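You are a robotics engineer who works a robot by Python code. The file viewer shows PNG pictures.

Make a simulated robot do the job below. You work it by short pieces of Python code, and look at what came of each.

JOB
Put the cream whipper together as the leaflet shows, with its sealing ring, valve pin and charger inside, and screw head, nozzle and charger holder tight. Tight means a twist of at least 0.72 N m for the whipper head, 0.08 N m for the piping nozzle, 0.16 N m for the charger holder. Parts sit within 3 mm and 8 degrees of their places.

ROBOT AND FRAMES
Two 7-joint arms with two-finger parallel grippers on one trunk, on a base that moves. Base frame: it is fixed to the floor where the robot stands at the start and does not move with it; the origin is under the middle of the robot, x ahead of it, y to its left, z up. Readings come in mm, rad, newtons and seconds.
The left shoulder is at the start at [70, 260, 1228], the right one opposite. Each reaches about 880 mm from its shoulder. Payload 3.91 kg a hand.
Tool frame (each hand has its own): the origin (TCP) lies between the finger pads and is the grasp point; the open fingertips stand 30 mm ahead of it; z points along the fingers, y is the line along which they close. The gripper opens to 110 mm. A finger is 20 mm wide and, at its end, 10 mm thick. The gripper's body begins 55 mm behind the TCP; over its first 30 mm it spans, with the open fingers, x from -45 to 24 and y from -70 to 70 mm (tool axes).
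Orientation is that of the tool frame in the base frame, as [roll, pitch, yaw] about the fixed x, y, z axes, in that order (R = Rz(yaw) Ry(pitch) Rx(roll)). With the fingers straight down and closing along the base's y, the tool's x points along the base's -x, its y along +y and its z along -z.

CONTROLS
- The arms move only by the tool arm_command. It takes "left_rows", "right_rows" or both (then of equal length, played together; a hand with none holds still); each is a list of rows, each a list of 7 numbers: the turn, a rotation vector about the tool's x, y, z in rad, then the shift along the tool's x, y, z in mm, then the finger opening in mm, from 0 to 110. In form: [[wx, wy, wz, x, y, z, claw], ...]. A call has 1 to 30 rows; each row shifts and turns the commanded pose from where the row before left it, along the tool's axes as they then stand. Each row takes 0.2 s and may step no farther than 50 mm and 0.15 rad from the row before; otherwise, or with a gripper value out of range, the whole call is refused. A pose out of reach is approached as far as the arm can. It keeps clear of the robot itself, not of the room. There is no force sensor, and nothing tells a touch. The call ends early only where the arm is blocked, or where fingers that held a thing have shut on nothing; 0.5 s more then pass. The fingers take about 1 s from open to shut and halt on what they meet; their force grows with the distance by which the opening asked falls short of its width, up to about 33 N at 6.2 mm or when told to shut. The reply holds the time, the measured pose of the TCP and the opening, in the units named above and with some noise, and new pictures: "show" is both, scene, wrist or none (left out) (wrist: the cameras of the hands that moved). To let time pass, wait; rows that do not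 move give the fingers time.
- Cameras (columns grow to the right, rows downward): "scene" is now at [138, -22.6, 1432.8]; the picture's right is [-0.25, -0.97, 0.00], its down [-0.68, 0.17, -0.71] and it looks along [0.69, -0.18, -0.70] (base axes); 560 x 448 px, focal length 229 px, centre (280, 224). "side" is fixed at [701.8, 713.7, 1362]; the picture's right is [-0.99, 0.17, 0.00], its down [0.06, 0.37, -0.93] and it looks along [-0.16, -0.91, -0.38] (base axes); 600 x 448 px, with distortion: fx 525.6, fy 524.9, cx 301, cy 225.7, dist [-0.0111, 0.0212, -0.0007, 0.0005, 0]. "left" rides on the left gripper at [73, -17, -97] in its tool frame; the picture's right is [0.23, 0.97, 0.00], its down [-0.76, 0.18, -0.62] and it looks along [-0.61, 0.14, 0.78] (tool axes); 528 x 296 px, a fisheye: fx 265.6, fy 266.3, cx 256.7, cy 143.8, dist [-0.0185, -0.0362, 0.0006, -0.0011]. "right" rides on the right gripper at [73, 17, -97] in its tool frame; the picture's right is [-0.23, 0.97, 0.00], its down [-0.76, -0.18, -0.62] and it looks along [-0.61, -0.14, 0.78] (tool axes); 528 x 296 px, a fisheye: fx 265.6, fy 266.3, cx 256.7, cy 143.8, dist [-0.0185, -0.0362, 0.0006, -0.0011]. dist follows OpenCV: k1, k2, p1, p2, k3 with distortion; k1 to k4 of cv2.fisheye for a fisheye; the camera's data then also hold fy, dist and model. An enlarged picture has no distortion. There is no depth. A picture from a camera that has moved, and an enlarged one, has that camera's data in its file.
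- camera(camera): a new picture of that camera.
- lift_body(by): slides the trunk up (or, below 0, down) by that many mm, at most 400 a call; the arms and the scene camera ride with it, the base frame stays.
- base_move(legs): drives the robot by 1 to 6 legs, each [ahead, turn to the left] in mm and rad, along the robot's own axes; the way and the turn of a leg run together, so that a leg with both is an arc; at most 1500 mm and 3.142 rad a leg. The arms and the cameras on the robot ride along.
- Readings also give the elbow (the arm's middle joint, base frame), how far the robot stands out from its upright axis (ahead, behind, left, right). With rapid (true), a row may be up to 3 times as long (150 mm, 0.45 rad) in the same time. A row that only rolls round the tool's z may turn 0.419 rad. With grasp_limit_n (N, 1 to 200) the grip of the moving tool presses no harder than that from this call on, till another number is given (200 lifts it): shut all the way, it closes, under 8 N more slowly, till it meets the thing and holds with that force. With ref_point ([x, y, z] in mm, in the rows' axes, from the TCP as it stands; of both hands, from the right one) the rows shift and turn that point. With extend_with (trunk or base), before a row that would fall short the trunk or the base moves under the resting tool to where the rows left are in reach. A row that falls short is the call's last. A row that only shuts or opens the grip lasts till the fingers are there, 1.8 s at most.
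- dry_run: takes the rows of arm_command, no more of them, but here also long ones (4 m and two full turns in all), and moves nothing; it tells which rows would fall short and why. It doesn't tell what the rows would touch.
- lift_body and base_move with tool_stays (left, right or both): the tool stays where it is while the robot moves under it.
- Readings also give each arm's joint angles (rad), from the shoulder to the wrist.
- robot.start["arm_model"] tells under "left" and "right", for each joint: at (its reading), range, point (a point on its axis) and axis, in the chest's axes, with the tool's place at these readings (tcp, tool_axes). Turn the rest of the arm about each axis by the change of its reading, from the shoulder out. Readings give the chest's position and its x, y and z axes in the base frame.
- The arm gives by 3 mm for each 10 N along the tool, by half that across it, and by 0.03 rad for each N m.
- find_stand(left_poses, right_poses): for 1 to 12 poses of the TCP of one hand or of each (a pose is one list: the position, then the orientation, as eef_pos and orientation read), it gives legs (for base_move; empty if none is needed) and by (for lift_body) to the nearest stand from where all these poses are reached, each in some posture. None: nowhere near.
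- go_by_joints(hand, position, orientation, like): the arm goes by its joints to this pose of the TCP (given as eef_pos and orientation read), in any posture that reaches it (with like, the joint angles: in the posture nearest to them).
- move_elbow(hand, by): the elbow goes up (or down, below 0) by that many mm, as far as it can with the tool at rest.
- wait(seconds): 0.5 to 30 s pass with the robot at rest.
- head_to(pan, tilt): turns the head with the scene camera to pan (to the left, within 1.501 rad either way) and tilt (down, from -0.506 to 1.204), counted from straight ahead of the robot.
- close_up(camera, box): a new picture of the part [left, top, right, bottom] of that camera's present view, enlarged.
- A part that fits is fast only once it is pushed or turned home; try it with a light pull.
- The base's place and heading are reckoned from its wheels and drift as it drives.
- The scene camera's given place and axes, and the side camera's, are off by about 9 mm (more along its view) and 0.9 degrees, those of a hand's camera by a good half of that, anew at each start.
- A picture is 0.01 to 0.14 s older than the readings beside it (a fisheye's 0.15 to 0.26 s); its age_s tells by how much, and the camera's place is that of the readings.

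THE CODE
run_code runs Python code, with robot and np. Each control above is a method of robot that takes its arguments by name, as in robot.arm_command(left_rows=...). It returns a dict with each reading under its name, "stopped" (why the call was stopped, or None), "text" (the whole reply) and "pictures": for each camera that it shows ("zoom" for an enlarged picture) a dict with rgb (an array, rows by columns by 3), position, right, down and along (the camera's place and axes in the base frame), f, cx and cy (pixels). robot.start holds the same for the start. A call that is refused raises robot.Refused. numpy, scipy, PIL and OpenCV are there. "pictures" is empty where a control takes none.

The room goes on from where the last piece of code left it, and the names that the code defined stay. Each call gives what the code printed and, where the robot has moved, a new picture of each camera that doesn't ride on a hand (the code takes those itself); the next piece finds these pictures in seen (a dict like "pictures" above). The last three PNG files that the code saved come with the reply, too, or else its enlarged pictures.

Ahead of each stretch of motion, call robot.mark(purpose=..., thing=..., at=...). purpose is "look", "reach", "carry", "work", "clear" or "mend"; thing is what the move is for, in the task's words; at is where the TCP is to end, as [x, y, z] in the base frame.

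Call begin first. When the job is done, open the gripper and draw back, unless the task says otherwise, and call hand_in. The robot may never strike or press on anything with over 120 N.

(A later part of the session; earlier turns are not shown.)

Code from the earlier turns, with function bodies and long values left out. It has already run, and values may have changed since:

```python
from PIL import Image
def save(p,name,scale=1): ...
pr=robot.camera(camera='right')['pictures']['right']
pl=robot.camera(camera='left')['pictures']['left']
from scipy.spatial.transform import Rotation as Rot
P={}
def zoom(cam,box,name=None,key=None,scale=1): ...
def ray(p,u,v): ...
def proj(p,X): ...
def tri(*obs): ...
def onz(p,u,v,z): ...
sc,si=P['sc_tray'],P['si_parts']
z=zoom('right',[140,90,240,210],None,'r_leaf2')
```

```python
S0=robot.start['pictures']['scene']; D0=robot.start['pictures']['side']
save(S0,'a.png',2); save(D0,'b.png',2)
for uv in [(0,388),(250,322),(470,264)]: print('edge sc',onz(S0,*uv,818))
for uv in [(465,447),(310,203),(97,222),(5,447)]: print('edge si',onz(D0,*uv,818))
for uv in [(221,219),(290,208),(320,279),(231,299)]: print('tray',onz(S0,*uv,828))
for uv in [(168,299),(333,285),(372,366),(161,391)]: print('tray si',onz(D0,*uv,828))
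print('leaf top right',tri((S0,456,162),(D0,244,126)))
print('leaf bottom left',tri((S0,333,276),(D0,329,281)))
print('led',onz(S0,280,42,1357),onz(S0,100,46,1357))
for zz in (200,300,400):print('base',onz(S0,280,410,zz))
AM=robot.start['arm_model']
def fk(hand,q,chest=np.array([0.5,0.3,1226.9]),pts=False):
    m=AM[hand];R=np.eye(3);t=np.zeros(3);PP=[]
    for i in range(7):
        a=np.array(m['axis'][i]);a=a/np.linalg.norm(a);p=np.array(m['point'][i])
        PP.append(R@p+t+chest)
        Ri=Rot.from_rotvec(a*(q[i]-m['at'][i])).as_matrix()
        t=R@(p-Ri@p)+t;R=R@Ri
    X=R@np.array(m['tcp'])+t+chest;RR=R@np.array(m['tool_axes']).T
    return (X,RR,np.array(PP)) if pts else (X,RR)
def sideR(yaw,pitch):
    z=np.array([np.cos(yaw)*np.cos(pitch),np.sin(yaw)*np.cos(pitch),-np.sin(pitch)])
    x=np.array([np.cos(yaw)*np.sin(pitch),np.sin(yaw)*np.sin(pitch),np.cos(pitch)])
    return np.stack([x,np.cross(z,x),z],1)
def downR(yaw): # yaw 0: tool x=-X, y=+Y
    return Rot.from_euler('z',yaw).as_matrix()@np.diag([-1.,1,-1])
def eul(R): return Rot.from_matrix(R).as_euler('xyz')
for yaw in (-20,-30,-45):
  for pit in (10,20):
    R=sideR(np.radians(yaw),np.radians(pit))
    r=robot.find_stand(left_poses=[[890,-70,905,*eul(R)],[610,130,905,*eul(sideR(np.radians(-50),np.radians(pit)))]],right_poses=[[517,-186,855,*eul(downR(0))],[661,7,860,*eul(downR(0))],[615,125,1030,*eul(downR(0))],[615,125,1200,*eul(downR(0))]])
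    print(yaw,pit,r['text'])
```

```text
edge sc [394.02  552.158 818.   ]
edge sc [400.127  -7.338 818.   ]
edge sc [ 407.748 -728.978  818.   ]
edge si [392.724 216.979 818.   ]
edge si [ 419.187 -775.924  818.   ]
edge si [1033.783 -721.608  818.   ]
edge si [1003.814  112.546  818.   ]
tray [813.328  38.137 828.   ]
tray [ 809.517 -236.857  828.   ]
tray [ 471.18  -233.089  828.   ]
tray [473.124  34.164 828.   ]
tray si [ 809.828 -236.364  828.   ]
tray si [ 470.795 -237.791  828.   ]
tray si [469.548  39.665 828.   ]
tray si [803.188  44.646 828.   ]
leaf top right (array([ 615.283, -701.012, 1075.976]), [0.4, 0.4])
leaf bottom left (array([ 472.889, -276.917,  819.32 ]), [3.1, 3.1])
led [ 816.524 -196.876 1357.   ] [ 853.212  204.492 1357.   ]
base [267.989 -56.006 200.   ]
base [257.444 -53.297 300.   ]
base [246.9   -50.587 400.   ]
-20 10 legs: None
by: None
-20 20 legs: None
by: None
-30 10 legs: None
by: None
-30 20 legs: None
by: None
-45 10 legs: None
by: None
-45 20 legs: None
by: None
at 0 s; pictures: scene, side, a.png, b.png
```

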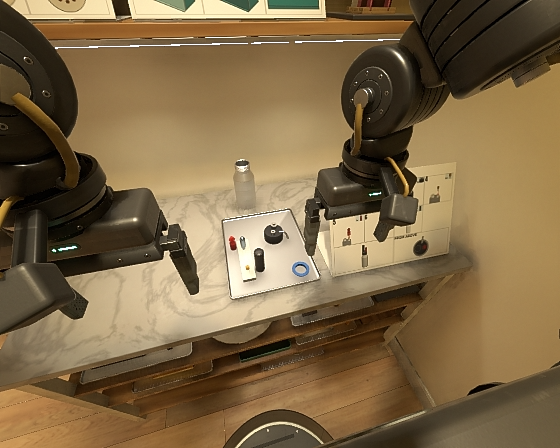

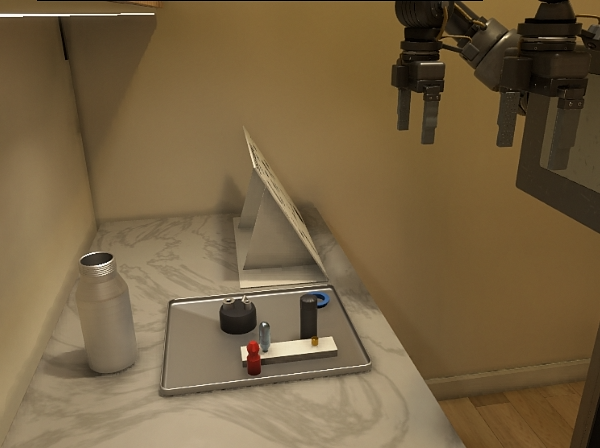

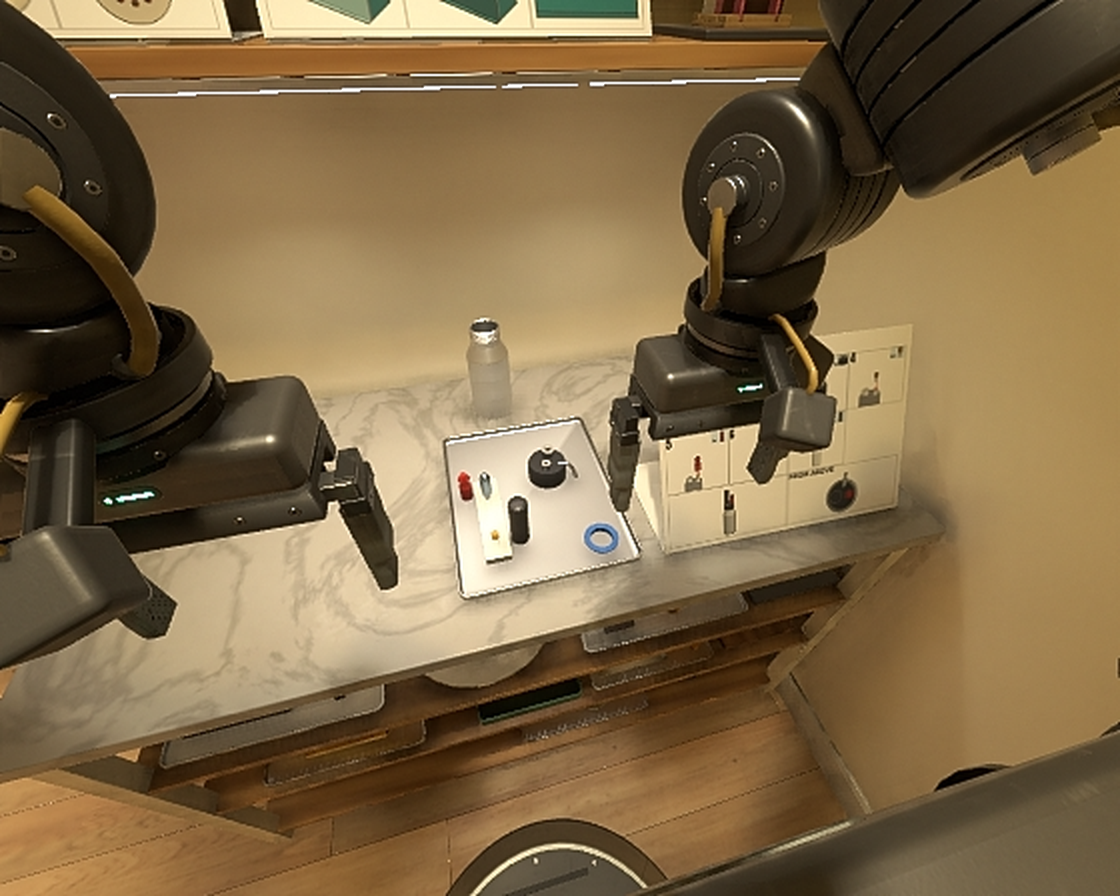

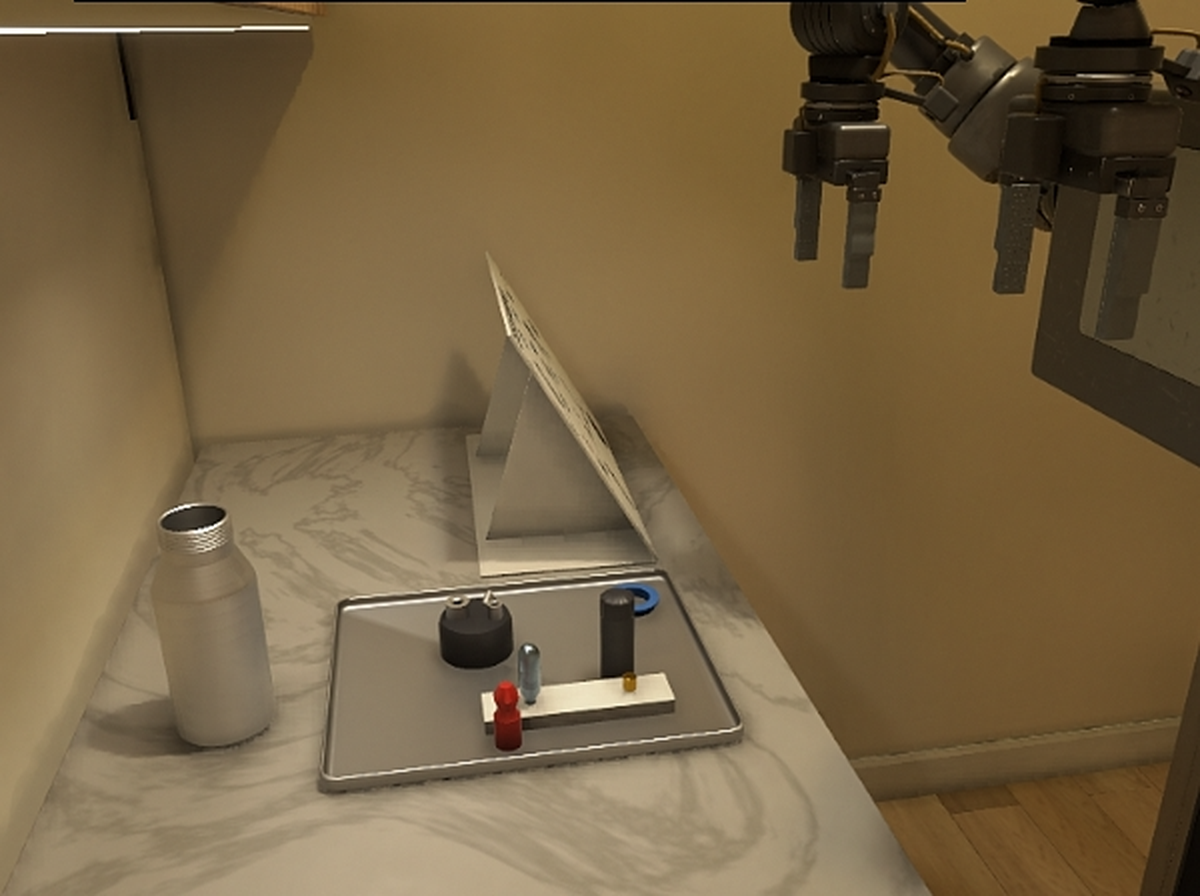

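```python
from scipy.optimize import least_squares
for q4 in (0.04,0.2,0.4,0.6,0.8,1.0,1.5,2.0,2.5):
    q=np.array(AM['left']['at']);q[3]=q4
    X,R,PP=fk('left',q,pts=True);print(q4,np.linalg.norm(PP[5]-PP[1]))
def ik(hand,X,R,q0,chest,w=0.5):
    rg=np.array(AM[hand]['range']);q0=np.clip(q0,rg[:,0]+.031,rg[:,1]-.031)
    def f(q):
        x,r=fk(hand,q,chest)
        return np.r_[x-X,300*Rot.from_matrix(r@R.T).as_rotvec(),w*(q-q0)]
    s=least_squares(f,q0,bounds=(rg[:,0]+.03,rg[:,1]-.03))
    return s.x,np.linalg.norm(s.fun[:6])
for yaw in (-20,-30):
  for pit in (10,20):
    R=sideR(np.radians(yaw),np.radians(pit))
    print(yaw,pit,robot.find_stand(left_poses=[[885,-70,905,*eul(R)]])['text'])
for p in ([517,-186,855],[675,-137,865],[661,7,860],[615,125,1030],[520,110,1030],[520,110,1200],[480,110,1030]):
    print(p,robot.find_stand(right_poses=[[*p,*eul(downR(0))]])['text'].replace('\n',' '),'| L',robot.find_stand(left_poses=[[*p,*eul(downR(0))]])['text'].replace('\n',' '))
```

```text
0.04 647.6960856569601
0.2 649.6440962808522
0.4 646.4844488430441
0.6 637.1450648030232
0.8 621.7318239415474
1.0 600.4211652924226
1.5 523.1522429074697
2.0 416.79244093892015
2.5 291.6595576570516
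-20 10 legs: [[0.0, -0.785], [106.1, 0.0], [0.0, 0.524]]
by: -200.0
-20 20 legs: [[0.0, -0.785], [106.1, 0.0], [0.0, 0.524]]
by: -100.0
-30 10 legs: [[0.0, -0.785], [106.1, 0.0], [0.0, 0.524]]
by: -200.0
-30 20 legs: [[0.0, -0.785], [106.1, 0.0], [0.0, 0.524]]
by: -200.0
[517, -186, 855] legs: [] by: 0.0 | L legs: [[0.0, -0.785], [106.1, 0.0], [0.0, 0.785]] by: 0.0
[675, -137, 865] legs: [[75.0, 0.0]] by: -100.0 | L legs: [[0.0, -1.107], [167.7, 0.0], [0.0, 0.845]] by: 0.0
[661, 7, 860] legs: [[75.0, 0.0], [0.0, 0.262]] by: 0.0 | L legs: [[0.0, -0.785], [106.1, 0.0], [0.0, 0.785]] by: -100.0
[615, 125, 1030] legs: [[0.0, 1.107], [167.7, 0.0], [0.0, -1.107]] by: 0.0 | L legs: [[75.0, 0.0]] by: 0.0
[520, 110, 1030] legs: [[0.0, -1.571], [-75.0, 0.0], [0.0, 1.571]] by: 0.0 | L legs: [] by: 0.0
[520, 110, 1200] legs: [[0.0, 0.262]] by: 0.0 | L legs: [] by: 0.0
[480, 110, 1030] legs: [] by: 0.0 | L legs: [] by: 0.0
at 0 s; pictures: scene, side
```

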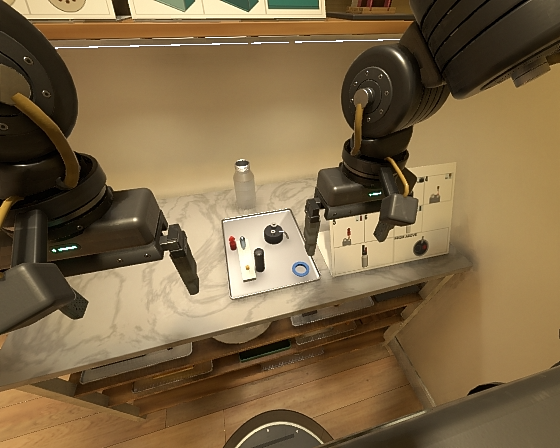

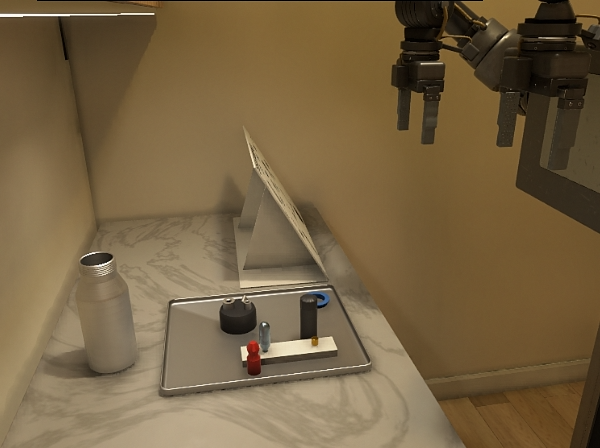

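```python
zoom('scene',[150,280,450,448],'a.png','sc_base',2)
z=zoom('right',[220,20,400,200],None,'r0_tray'); save(z,'b.png',2)
z=zoom('left',[70,40,220,200],None,'l0_tray'); save(z,'c.png',2)
print(z['rgb'].shape)
for uv in [(300,42),(380,23),(150,68)]: print(onz(pr,*uv,818))
for uv in [(100,37),(300,59),(400,90)]: print(onz(pl,*uv,818))
print('floor', onz(S0,283/2,838/2,0), onz(S0,772/2,690/2,0))
```

```text
(528, 528, 3)
[ 419.614 -115.928  818.   ]
[402.177  43.924 818.   ]
[ 396.854 -405.49   818.   ]
[ 403.193 -214.8    818.   ]
[382.187 212.062 818.   ]
[380.784 463.362 818.   ]
floor [421.363 588.636   0.   ] [ 421.184 -730.454    0.   ]
at 0 s; pictures: a.png, b.png, c.png
```

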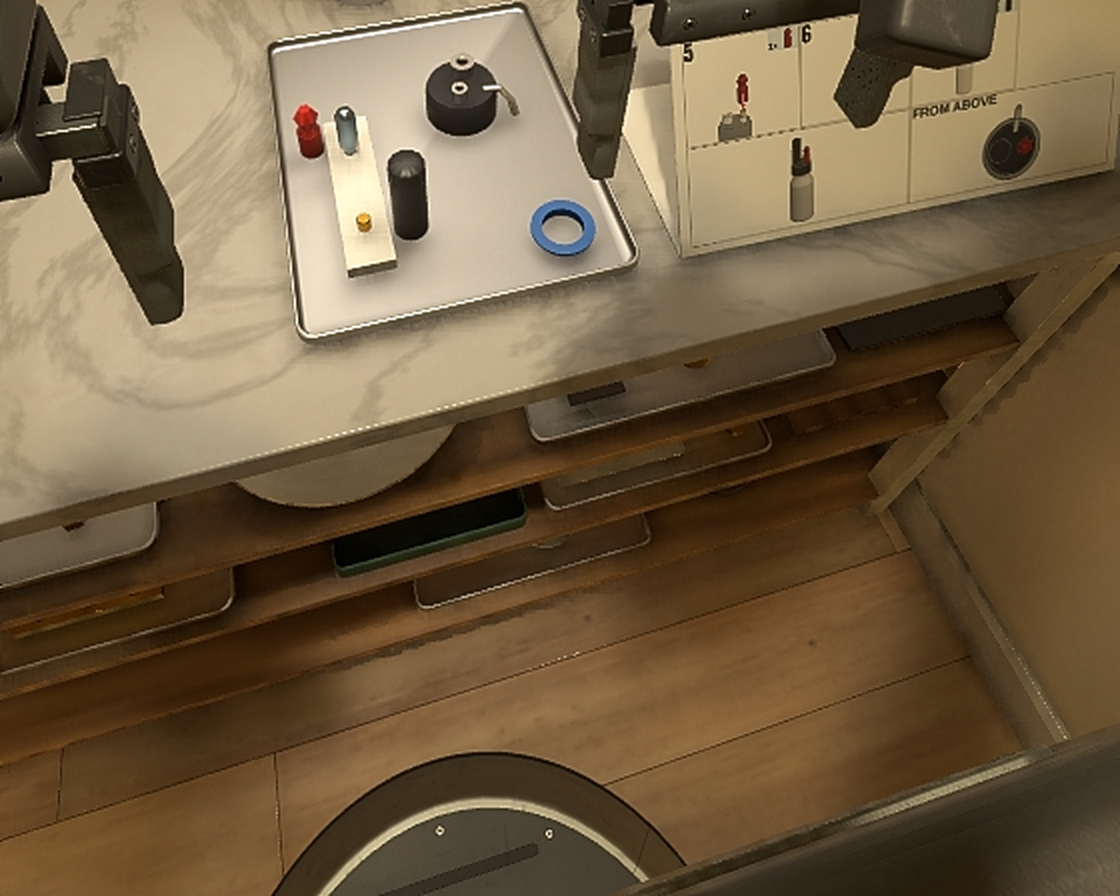

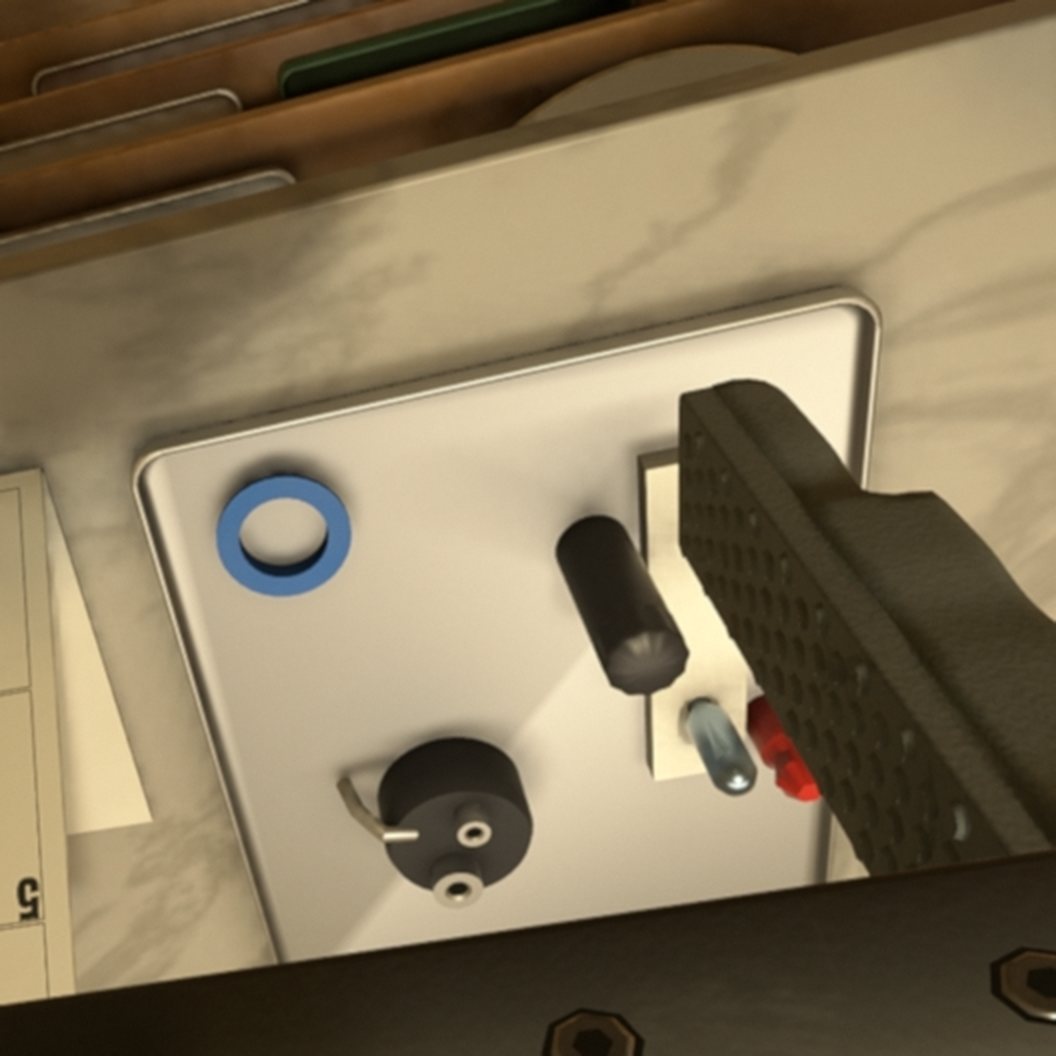

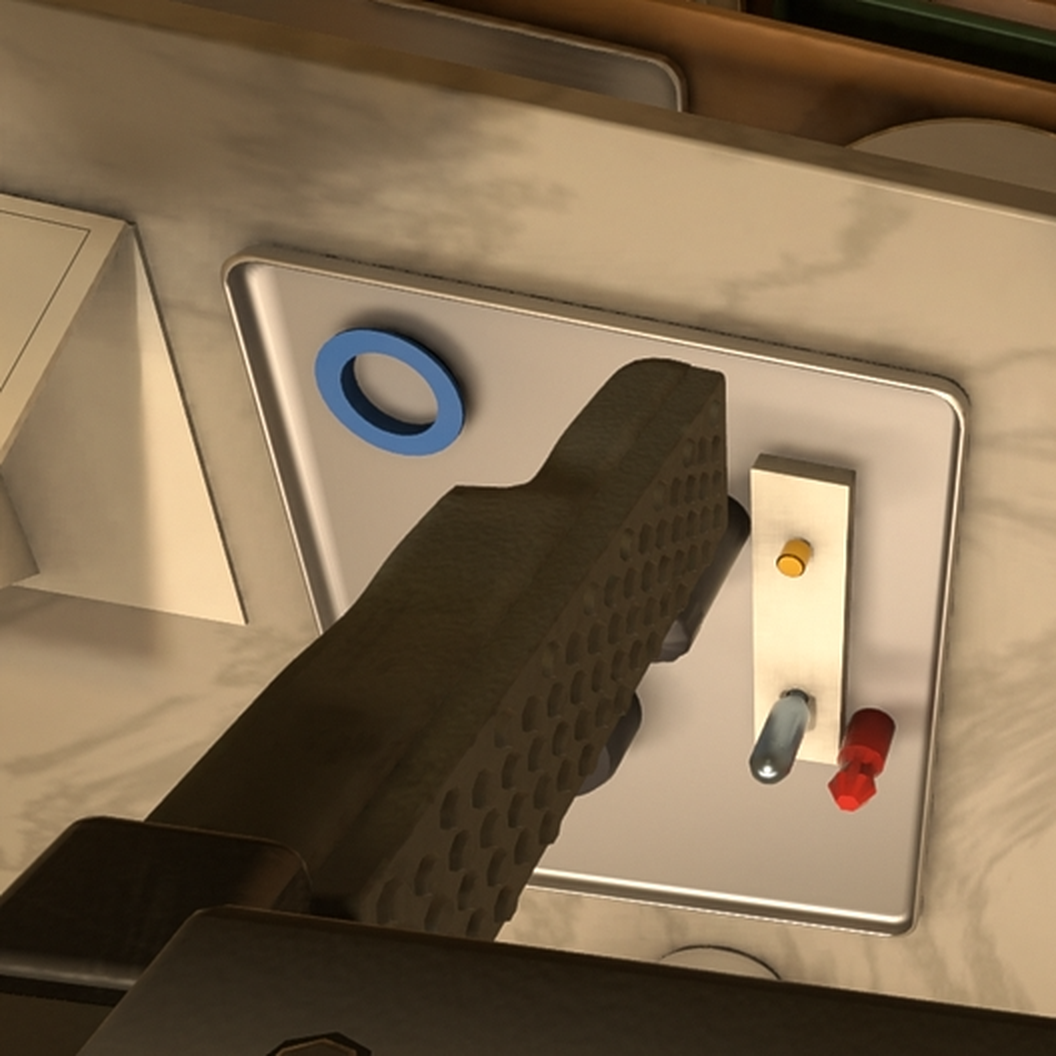

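```python
robot.mark(purpose='reach',thing='cream whipper bottle',at=[399,104,1066])
r=robot.base_move(legs=[[100,0]]);print(r['text'])
r=robot.lift_body(by=-150);print(r['text'])
ST=r
```

```text
time: 1.8
left_eef_pos: [395.0, 105.8, 1218.5]
left_orientation: [-3.142, 0.0, 3.14]
left_gripper_width: 109.8
left_joint angles: [2.431, 0.353, -1.511, 2.354, -1.143, 0.798, -2.501]
left_elbow: [407.4, 361.4, 1508.1]
right_eef_pos: [439.6, -180.4, 1185.2]
right_orientation: [3.14, 0.005, 3.141]
right_gripper_width: 109.8
right_joint angles: [2.316, 0.545, -1.58, 2.396, -1.314, 0.702, -2.77]
right_elbow: [417.4, -430.6, 1460.8]
trunk travel left (down, up): [-738.0, 202.0]
robot x, y, heading: [101.0, -0.8, -0.003]
stands out: [395.0, 284.0, 430.0, 492.0]
chest position: [97.2, 1.4, 1227.8]
chest axes: [[1.0, -0.0013, 0.0017], [0.0013, 1.0, 0.0001], [-0.0017, -0.0001, 1.0]]
head pan, tilt: [-0.251, 0.78]
time: 4.2
left_eef_pos: [398.2, 104.5, 1066.2]
left_orientation: [-3.142, 0.0, 3.14]
left_gripper_width: 109.8
left_joint angles: [2.431, 0.353, -1.51, 2.354, -1.143, 0.798, -2.501]
left_elbow: [406.7, 361.7, 1356.4]
right_eef_pos: [441.8, -179.5, 1035.1]
right_orientation: [3.14, 0.003, 3.141]
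right_gripper_width: 109.8
right_joint angles: [2.316, 0.545, -1.578, 2.396, -1.314, 0.702, -2.768]
right_elbow: [415.8, -429.2, 1305.8]
trunk travel left (down, up): [-588.0, 352.0]
robot x, y, heading: [101.0, -0.8, -0.003]
stands out: [397.0, 284.0, 430.0, 492.0]
chest position: [98.6, 0.6, 1078.3]
chest axes: [[1.0, -0.0013, -0.0002], [0.0013, 1.0, 0.0001], [0.0002, -0.0001, 1.0]]
head pan, tilt: [-0.251, 0.78]
at 4 s; pictures: scene, side
```

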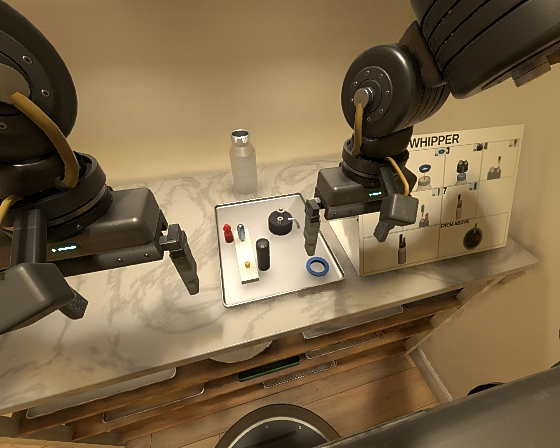

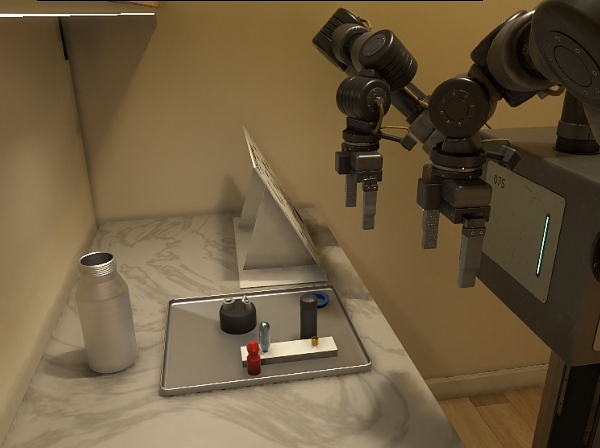

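```python
zoom('scene',[405,135,485,199],'a.png',None,2)
zoom('scene',[405,178,485,242],'b.png',None,2)
zoom('scene',[365,120,535,275],'c.png',None,2)
for i in range(5):
    r=robot.camera(camera='scene'); p=r['pictures']['scene']
    print(list(r.keys()) if i==0 else '',p['position'],p['along'],p['right'])
print(r['text'])
```

```text
['stopped', 'text', 'taken', 'pictures'] [ 237.4  -22.6 1283.1] [ 0.689 -0.178 -0.703] [-0.25  -0.968  0.   ]
 [ 237.4  -22.6 1283.1] [ 0.689 -0.178 -0.703] [-0.25  -0.968  0.   ]
 [ 237.4  -22.6 1283.1] [ 0.689 -0.178 -0.703] [-0.25  -0.968  0.   ]
 [ 237.4  -22.6 1283.1] [ 0.689 -0.178 -0.703] [-0.25  -0.968  0.   ]
 [ 237.4  -22.6 1283.1] [ 0.689 -0.178 -0.703] [-0.25  -0.968  0.   ]
taken
at 4 s; pictures: a.png, b.png, c.png
```

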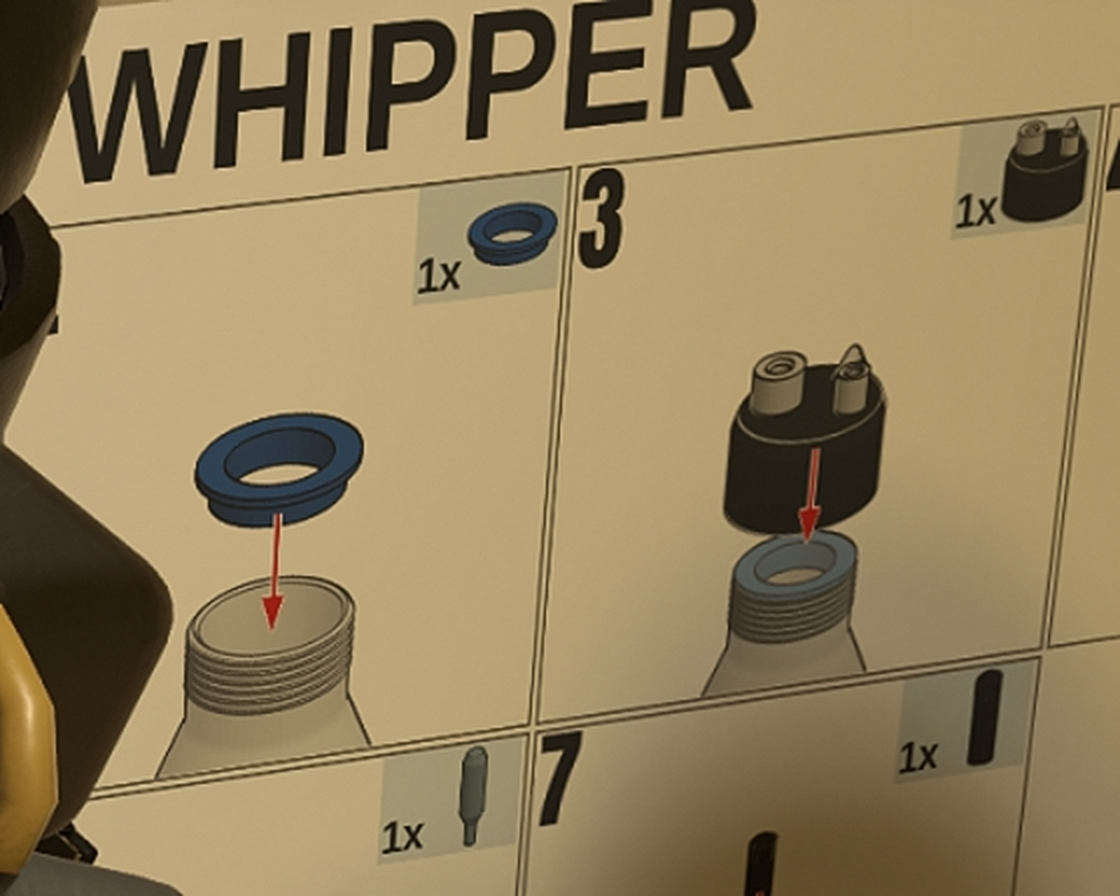

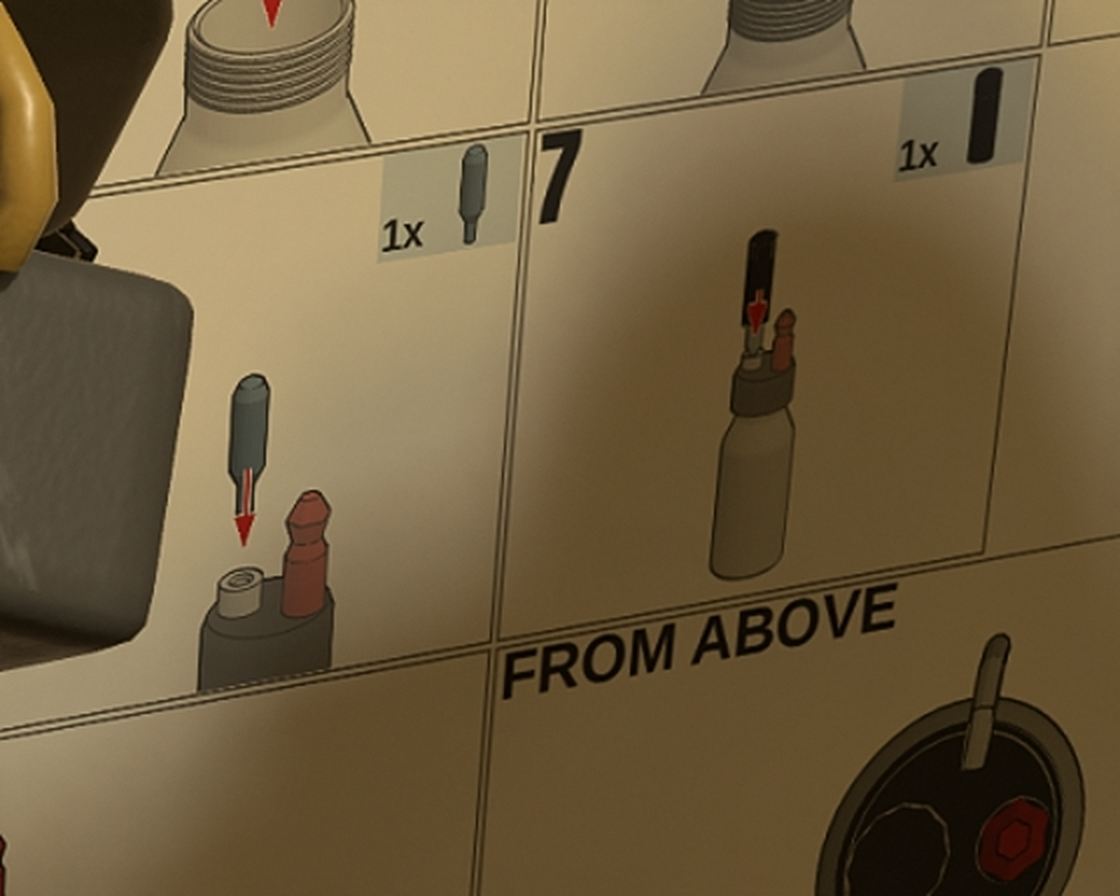

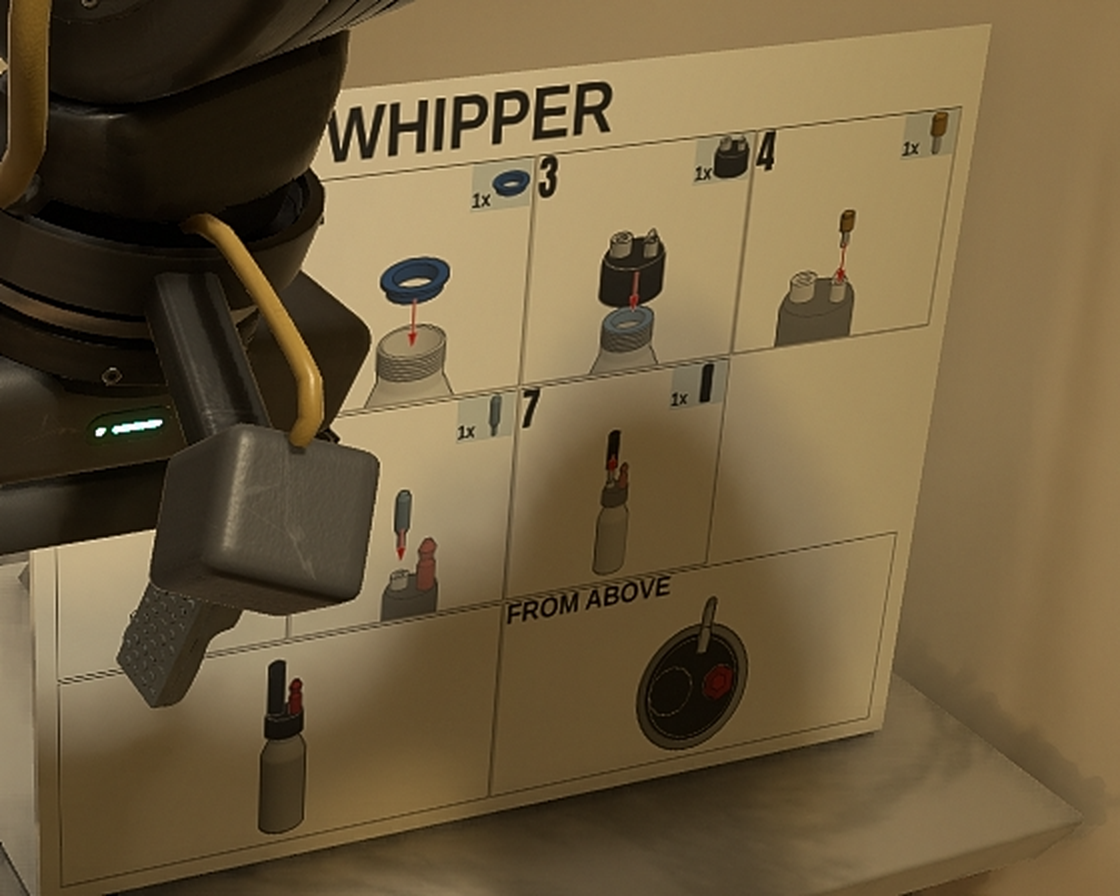

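```python
from scipy.ndimage import map_coordinates, gaussian_filter
from PIL import ImageDraw
CAL={c:np.zeros(6) for c in ('scene','side','left','right')}
def corr(p,cal=None):
    c=(CAL[p['cam']] if cal is None else cal)
    R=np.stack([p['right'],p['down'],p['along']],1)
    U,_,Vt=np.linalg.svd(R);R=U@Vt
    q=dict(p);q['position']=np.asarray(p['position'])+R@c[:3]
    R2=R@Rot.from_rotvec(c[3:]).as_matrix();q['right'],q['down'],q['along']=R2.T
    return q
def full(cam):
    p=robot.camera(camera=cam)['pictures'][cam];p['cam']=cam;return p
def zoomat(cam,X,size,key=None):
    p=corr(full(cam));X=np.asarray(X,float)
    u,v=proj(p,X)[0];H,W=p['rgb'].shape[:2]
    dep=np.linalg.norm(X-p['position']) if p.get('model')=='fisheye' else (X-p['position'])@p['along']
    h=p['f']*size/dep/2
    box=[float(max(0,u-h)),float(max(0,v-h)),float(min(W,u+h)),float(min(H,v+h))]
    z=robot.close_up(camera=cam,box=[round(b) for b in box])['pictures']['zoom'];z['cam']=cam
    if key:P[key]=z
    return z
def pose(h,r=None):
    r=r or ST
    return np.array(r[h+'_eef_pos'],float),Rot.from_euler('xyz',r[h+'_orientation']).as_matrix()
def tips(h,r=None):
    r=r or ST
    X,R=pose(h,r);w=r[h+'_gripper_width']
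    return np.array([X+R@[sx*10,sy*w/2,30] for sy in(1,-1) for sx in (1,-1)])
def draw(p,pts=(),lines=(),s=2,raw=False,uv=()):
    q=p if raw else corr(p)
    im=Image.fromarray(p['rgb'].astype(np.uint8));im=im.resize((int(im.width*s),int(im.height*s)),Image.LANCZOS);d=ImageDraw.Draw(im)
    for X in pts:
        u,v=(proj(q,X)[0]+.5)*s-.5;d.line([u-5,v,u+5,v],fill=(0,255,0));d.line([u,v-5,u,v+5],fill=(0,255,0))
    for L in lines:
        U=(proj(q,np.array(L))+.5)*s-.5;d.line([tuple(a) for a in U],fill=(0,255,255))
    for a in uv:
        u,v=(np.array(a)+.5)*s-.5;d.ellipse([u-1,v-1,u+1,v+1],fill=(255,0,255))
    return im
def tile(ims,name):
    W=sum(i.width for i in ims);H=max(i.height for i in ims);o=Image.new('RGB',(W,H));x=0
    for i in ims:o.paste(i,(x,0));x+=i.width
    o.save(name)
for k in P:P[k]['cam']={'sc':'scene','si':'side','r0':'right','r_':'right','l0':'left','l_':'left'}[k[:2]]
ST1=ST
tr,tl=tips('right'),tips('left')
draw(zoomat('side',tr.mean(0),110,'si1_rt'),tr).save('a.png')
draw(zoomat('side',tl.mean(0),110,'si1_lt'),tl).save('b.png')
draw(zoomat('right',[600,-90,850],260,'r1_tray')).save('c.png')
```

```text
at 4 s; pictures: a.png, b.png, c.png
```

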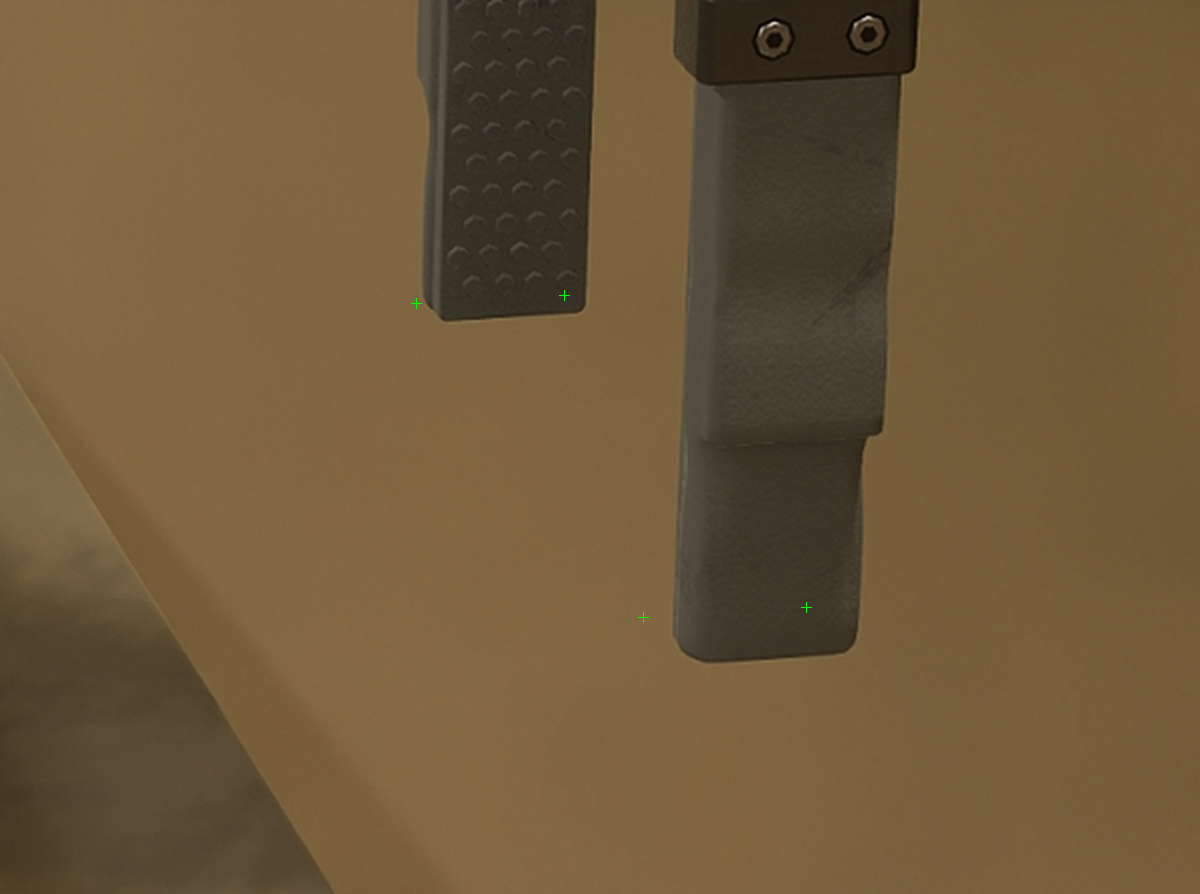

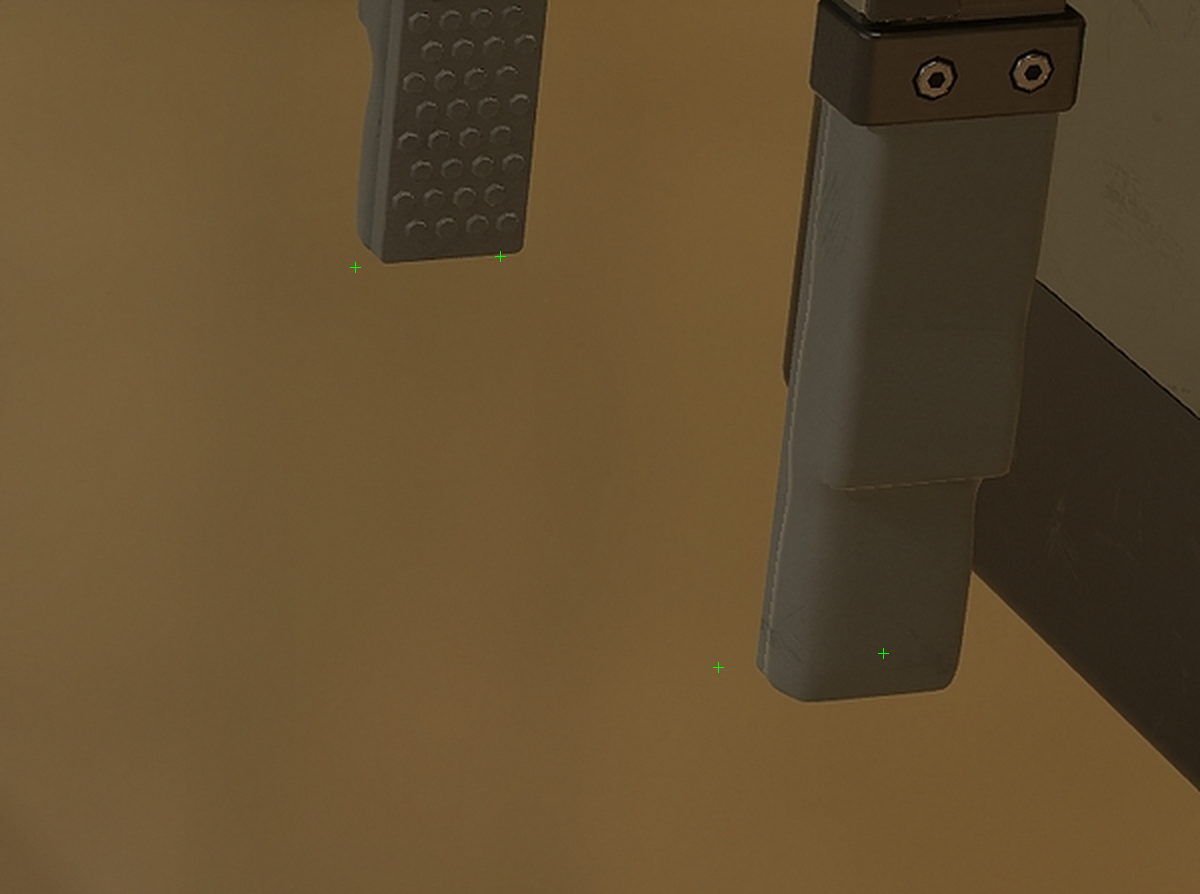

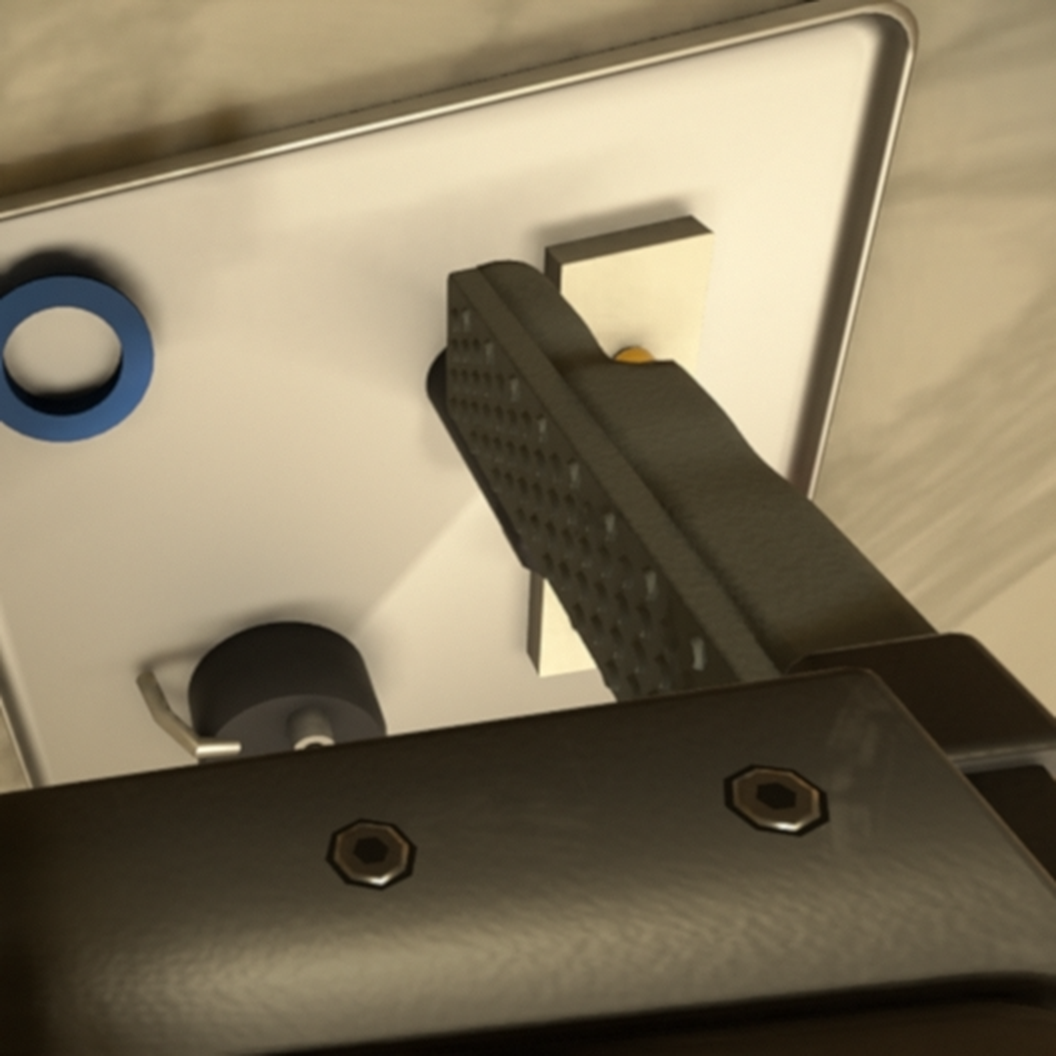

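```python
def basis(n):
    n=np.asarray(n,float);n=n/np.linalg.norm(n);a=np.array([1.,0,0])-n[0]*n;a/=np.linalg.norm(a);return a,np.cross(n,a),n
def circ(C,r,n=(0,0,1),cam=None,arc=(-180,180),N=48):
    a,b,n=basis(n)
    if cam is not None:
        a=cam-np.asarray(C);a=a-(a@n)*n;a/=np.linalg.norm(a);b=np.cross(n,a)
    t=np.radians(np.linspace(*arc,N))
    return np.asarray(C)+r*(np.outer(np.cos(t),a)+np.outer(np.sin(t),b))
def sil(C,r,h0,h1,cam,side,n=(0,0,1),N=16):
    _,_,n=basis(n);a=cam-np.asarray(C);a=a-(a@n)*n;D=np.linalg.norm(a);a/=D;b=np.cross(n,a)
    c=r/D;s=np.sqrt(1-c*c)*side   # side +1: right as seen upright from the camera
    return np.asarray(C)+r*(c*a+s*b)+np.outer(np.linspace(h0,h1,N),n)
def nrm(U):
    T=np.gradient(U,axis=0);T/=np.linalg.norm(T,axis=1)[:,None]+1e-9;return np.stack([T[:,1],-T[:,0]],1)
def edges(p,U,w,thr=2.0):
    if '_g' not in p: p['_g']=gaussian_filter(np.sqrt(p['rgb'].astype(float)*128),(0.8,0.8,0))
    g=p['_g'];N=nrm(U);s=np.arange(-w,w+.01,.25)
    Q=U[:,None,:]+s[None,:,None]*N[:,None,:]
    V=np.stack([map_coordinates(g[...,c],[Q[...,1],Q[...,0]],order=1,mode='nearest') for c in range(3)],-1)
    G=np.linalg.norm(gaussian_filter(np.gradient(V,axis=1)*4,(0,1.5,0)),axis=2)
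    k=(G*np.exp(-.5*(s/(1.2*w))**2)).argmax(1);E=U+s[k][:,None]*N;m=G[np.arange(len(U)),k]
    H,W=g.shape[:2]
    ok=(m>thr)&(k>0)&(k<len(s)-1)&(E[:,0]>2)&(E[:,0]<W-3)&(E[:,1]>2)&(E[:,1]<H-3)
    return E,N,ok
def fit(model,x0,pics,ws=(6,3,2),sig=None,thr=2.0,name=None,s=None,pr=True):
    # model(x,q,i)-> list of 3D polylines for picture i
    x0=np.array(x0,float);x=x0.copy();qs=[corr(p) for p in pics]
    sig=np.full(len(x),50.) if sig is None else np.array(sig,float)
    for w in ws:
        D=[[edges(p,proj(q,L),w,thr) for L in model(x,q,i)] for i,(p,q) in enumerate(zip(pics,qs))]
        def f(x):
            o=[]
            for i,q in enumerate(qs):
                for L,(E,N,ok) in zip(model(x,q,i),D[i]): o.append((((proj(q,L)-E)*N).sum(1))[ok])
            return np.concatenate(o+[(x-x0)/sig])
        npri=len(x)
        def loss(z):
            rho=np.vstack([np.log1p(z),1/(1+z),-1/(1+z)**2]);rho[0,-npri:]=z[-npri:];rho[1,-npri:]=1;rho[2,-npri:]=0;return rho
        so=least_squares(f,x,loss=loss,f_scale=max(.5,w/4));x=so.x
    res=so.fun[:-len(x)]
    if pr:print('fit',x,'n',len(res),'med',round(float(np.median(abs(res))),2),'in',round(float((abs(res)<.8).mean()),2))
    if name:
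        s=s or (2 if len(pics)==1 else 1.4)
        tile([draw(p,lines=model(x,q,i),s=s,uv=np.concatenate([E[ok] for E,N,ok in D[i]])) for i,(p,q) in enumerate(zip(pics,qs))],name)
    return x
Z=np.array([0,0,1.])
def shiftq(q,du,dv): return q['right']*du+q['down']*dv
pb=[zoomat('side',[894,-74,910],230),zoomat('scene',[894,-74,910],230)]
def m_bottle(x,q,i):
    C=x[:3];c=q['position']
    return [circ(C,x[3],cam=c)]+[sil(C,x[4],-70,-165,c,s) for s in(1,-1)]+[sil(C,x[5],-2,-15,c,s,N=6) for s in(1,-1)]+[circ(C-Z*x[6],x[4]-1.5,cam=c,arc=(-45,45),N=14)]
for p,nm in zip(pb,'ab'):
    fit(m_bottle,[894,-74,1003,23.5,38,27,185],[p],ws=(8,5,3,2),sig=[1,1,1,5,5,5,5],name=nm+'.png')
p=zoomat('scene',[517,-186,830],90,'sc1_ring')
def m_ring(x,q,i):
    C=x[:3];c=q['position']
    return [circ(C,x[3],cam=c,arc=(100,260),N=24),circ(C,x[4],cam=c,arc=(-60,60),N=20),circ(C,x[4],cam=c,arc=(130,230),N=20)]
fit(m_ring,[517,-186,832,27,18],[p],ws=(10,5,3,2),sig=[1,1,1,5,5],name='c.png')
```

```text
code13:12: RuntimeWarning: invalid value encountered in sqrt
  c=r/D;s=np.sqrt(1-c*c)*side   # side +1: right as seen upright from the camera
fit [ 893.082  -73.599 1001.745   23.726   40.322   27.462  189.629] n 103 med 0.22 in 0.84
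fit [ 895.33   -73.492 1006.159   23.225   39.854   27.023  188.032] n 101 med 0.25 in 0.78
fit [ 519.228 -186.935  833.739   26.918   17.696] n 64 med 0.16 in 1.0
at 4 s; pictures: a.png, b.png, c.png
```

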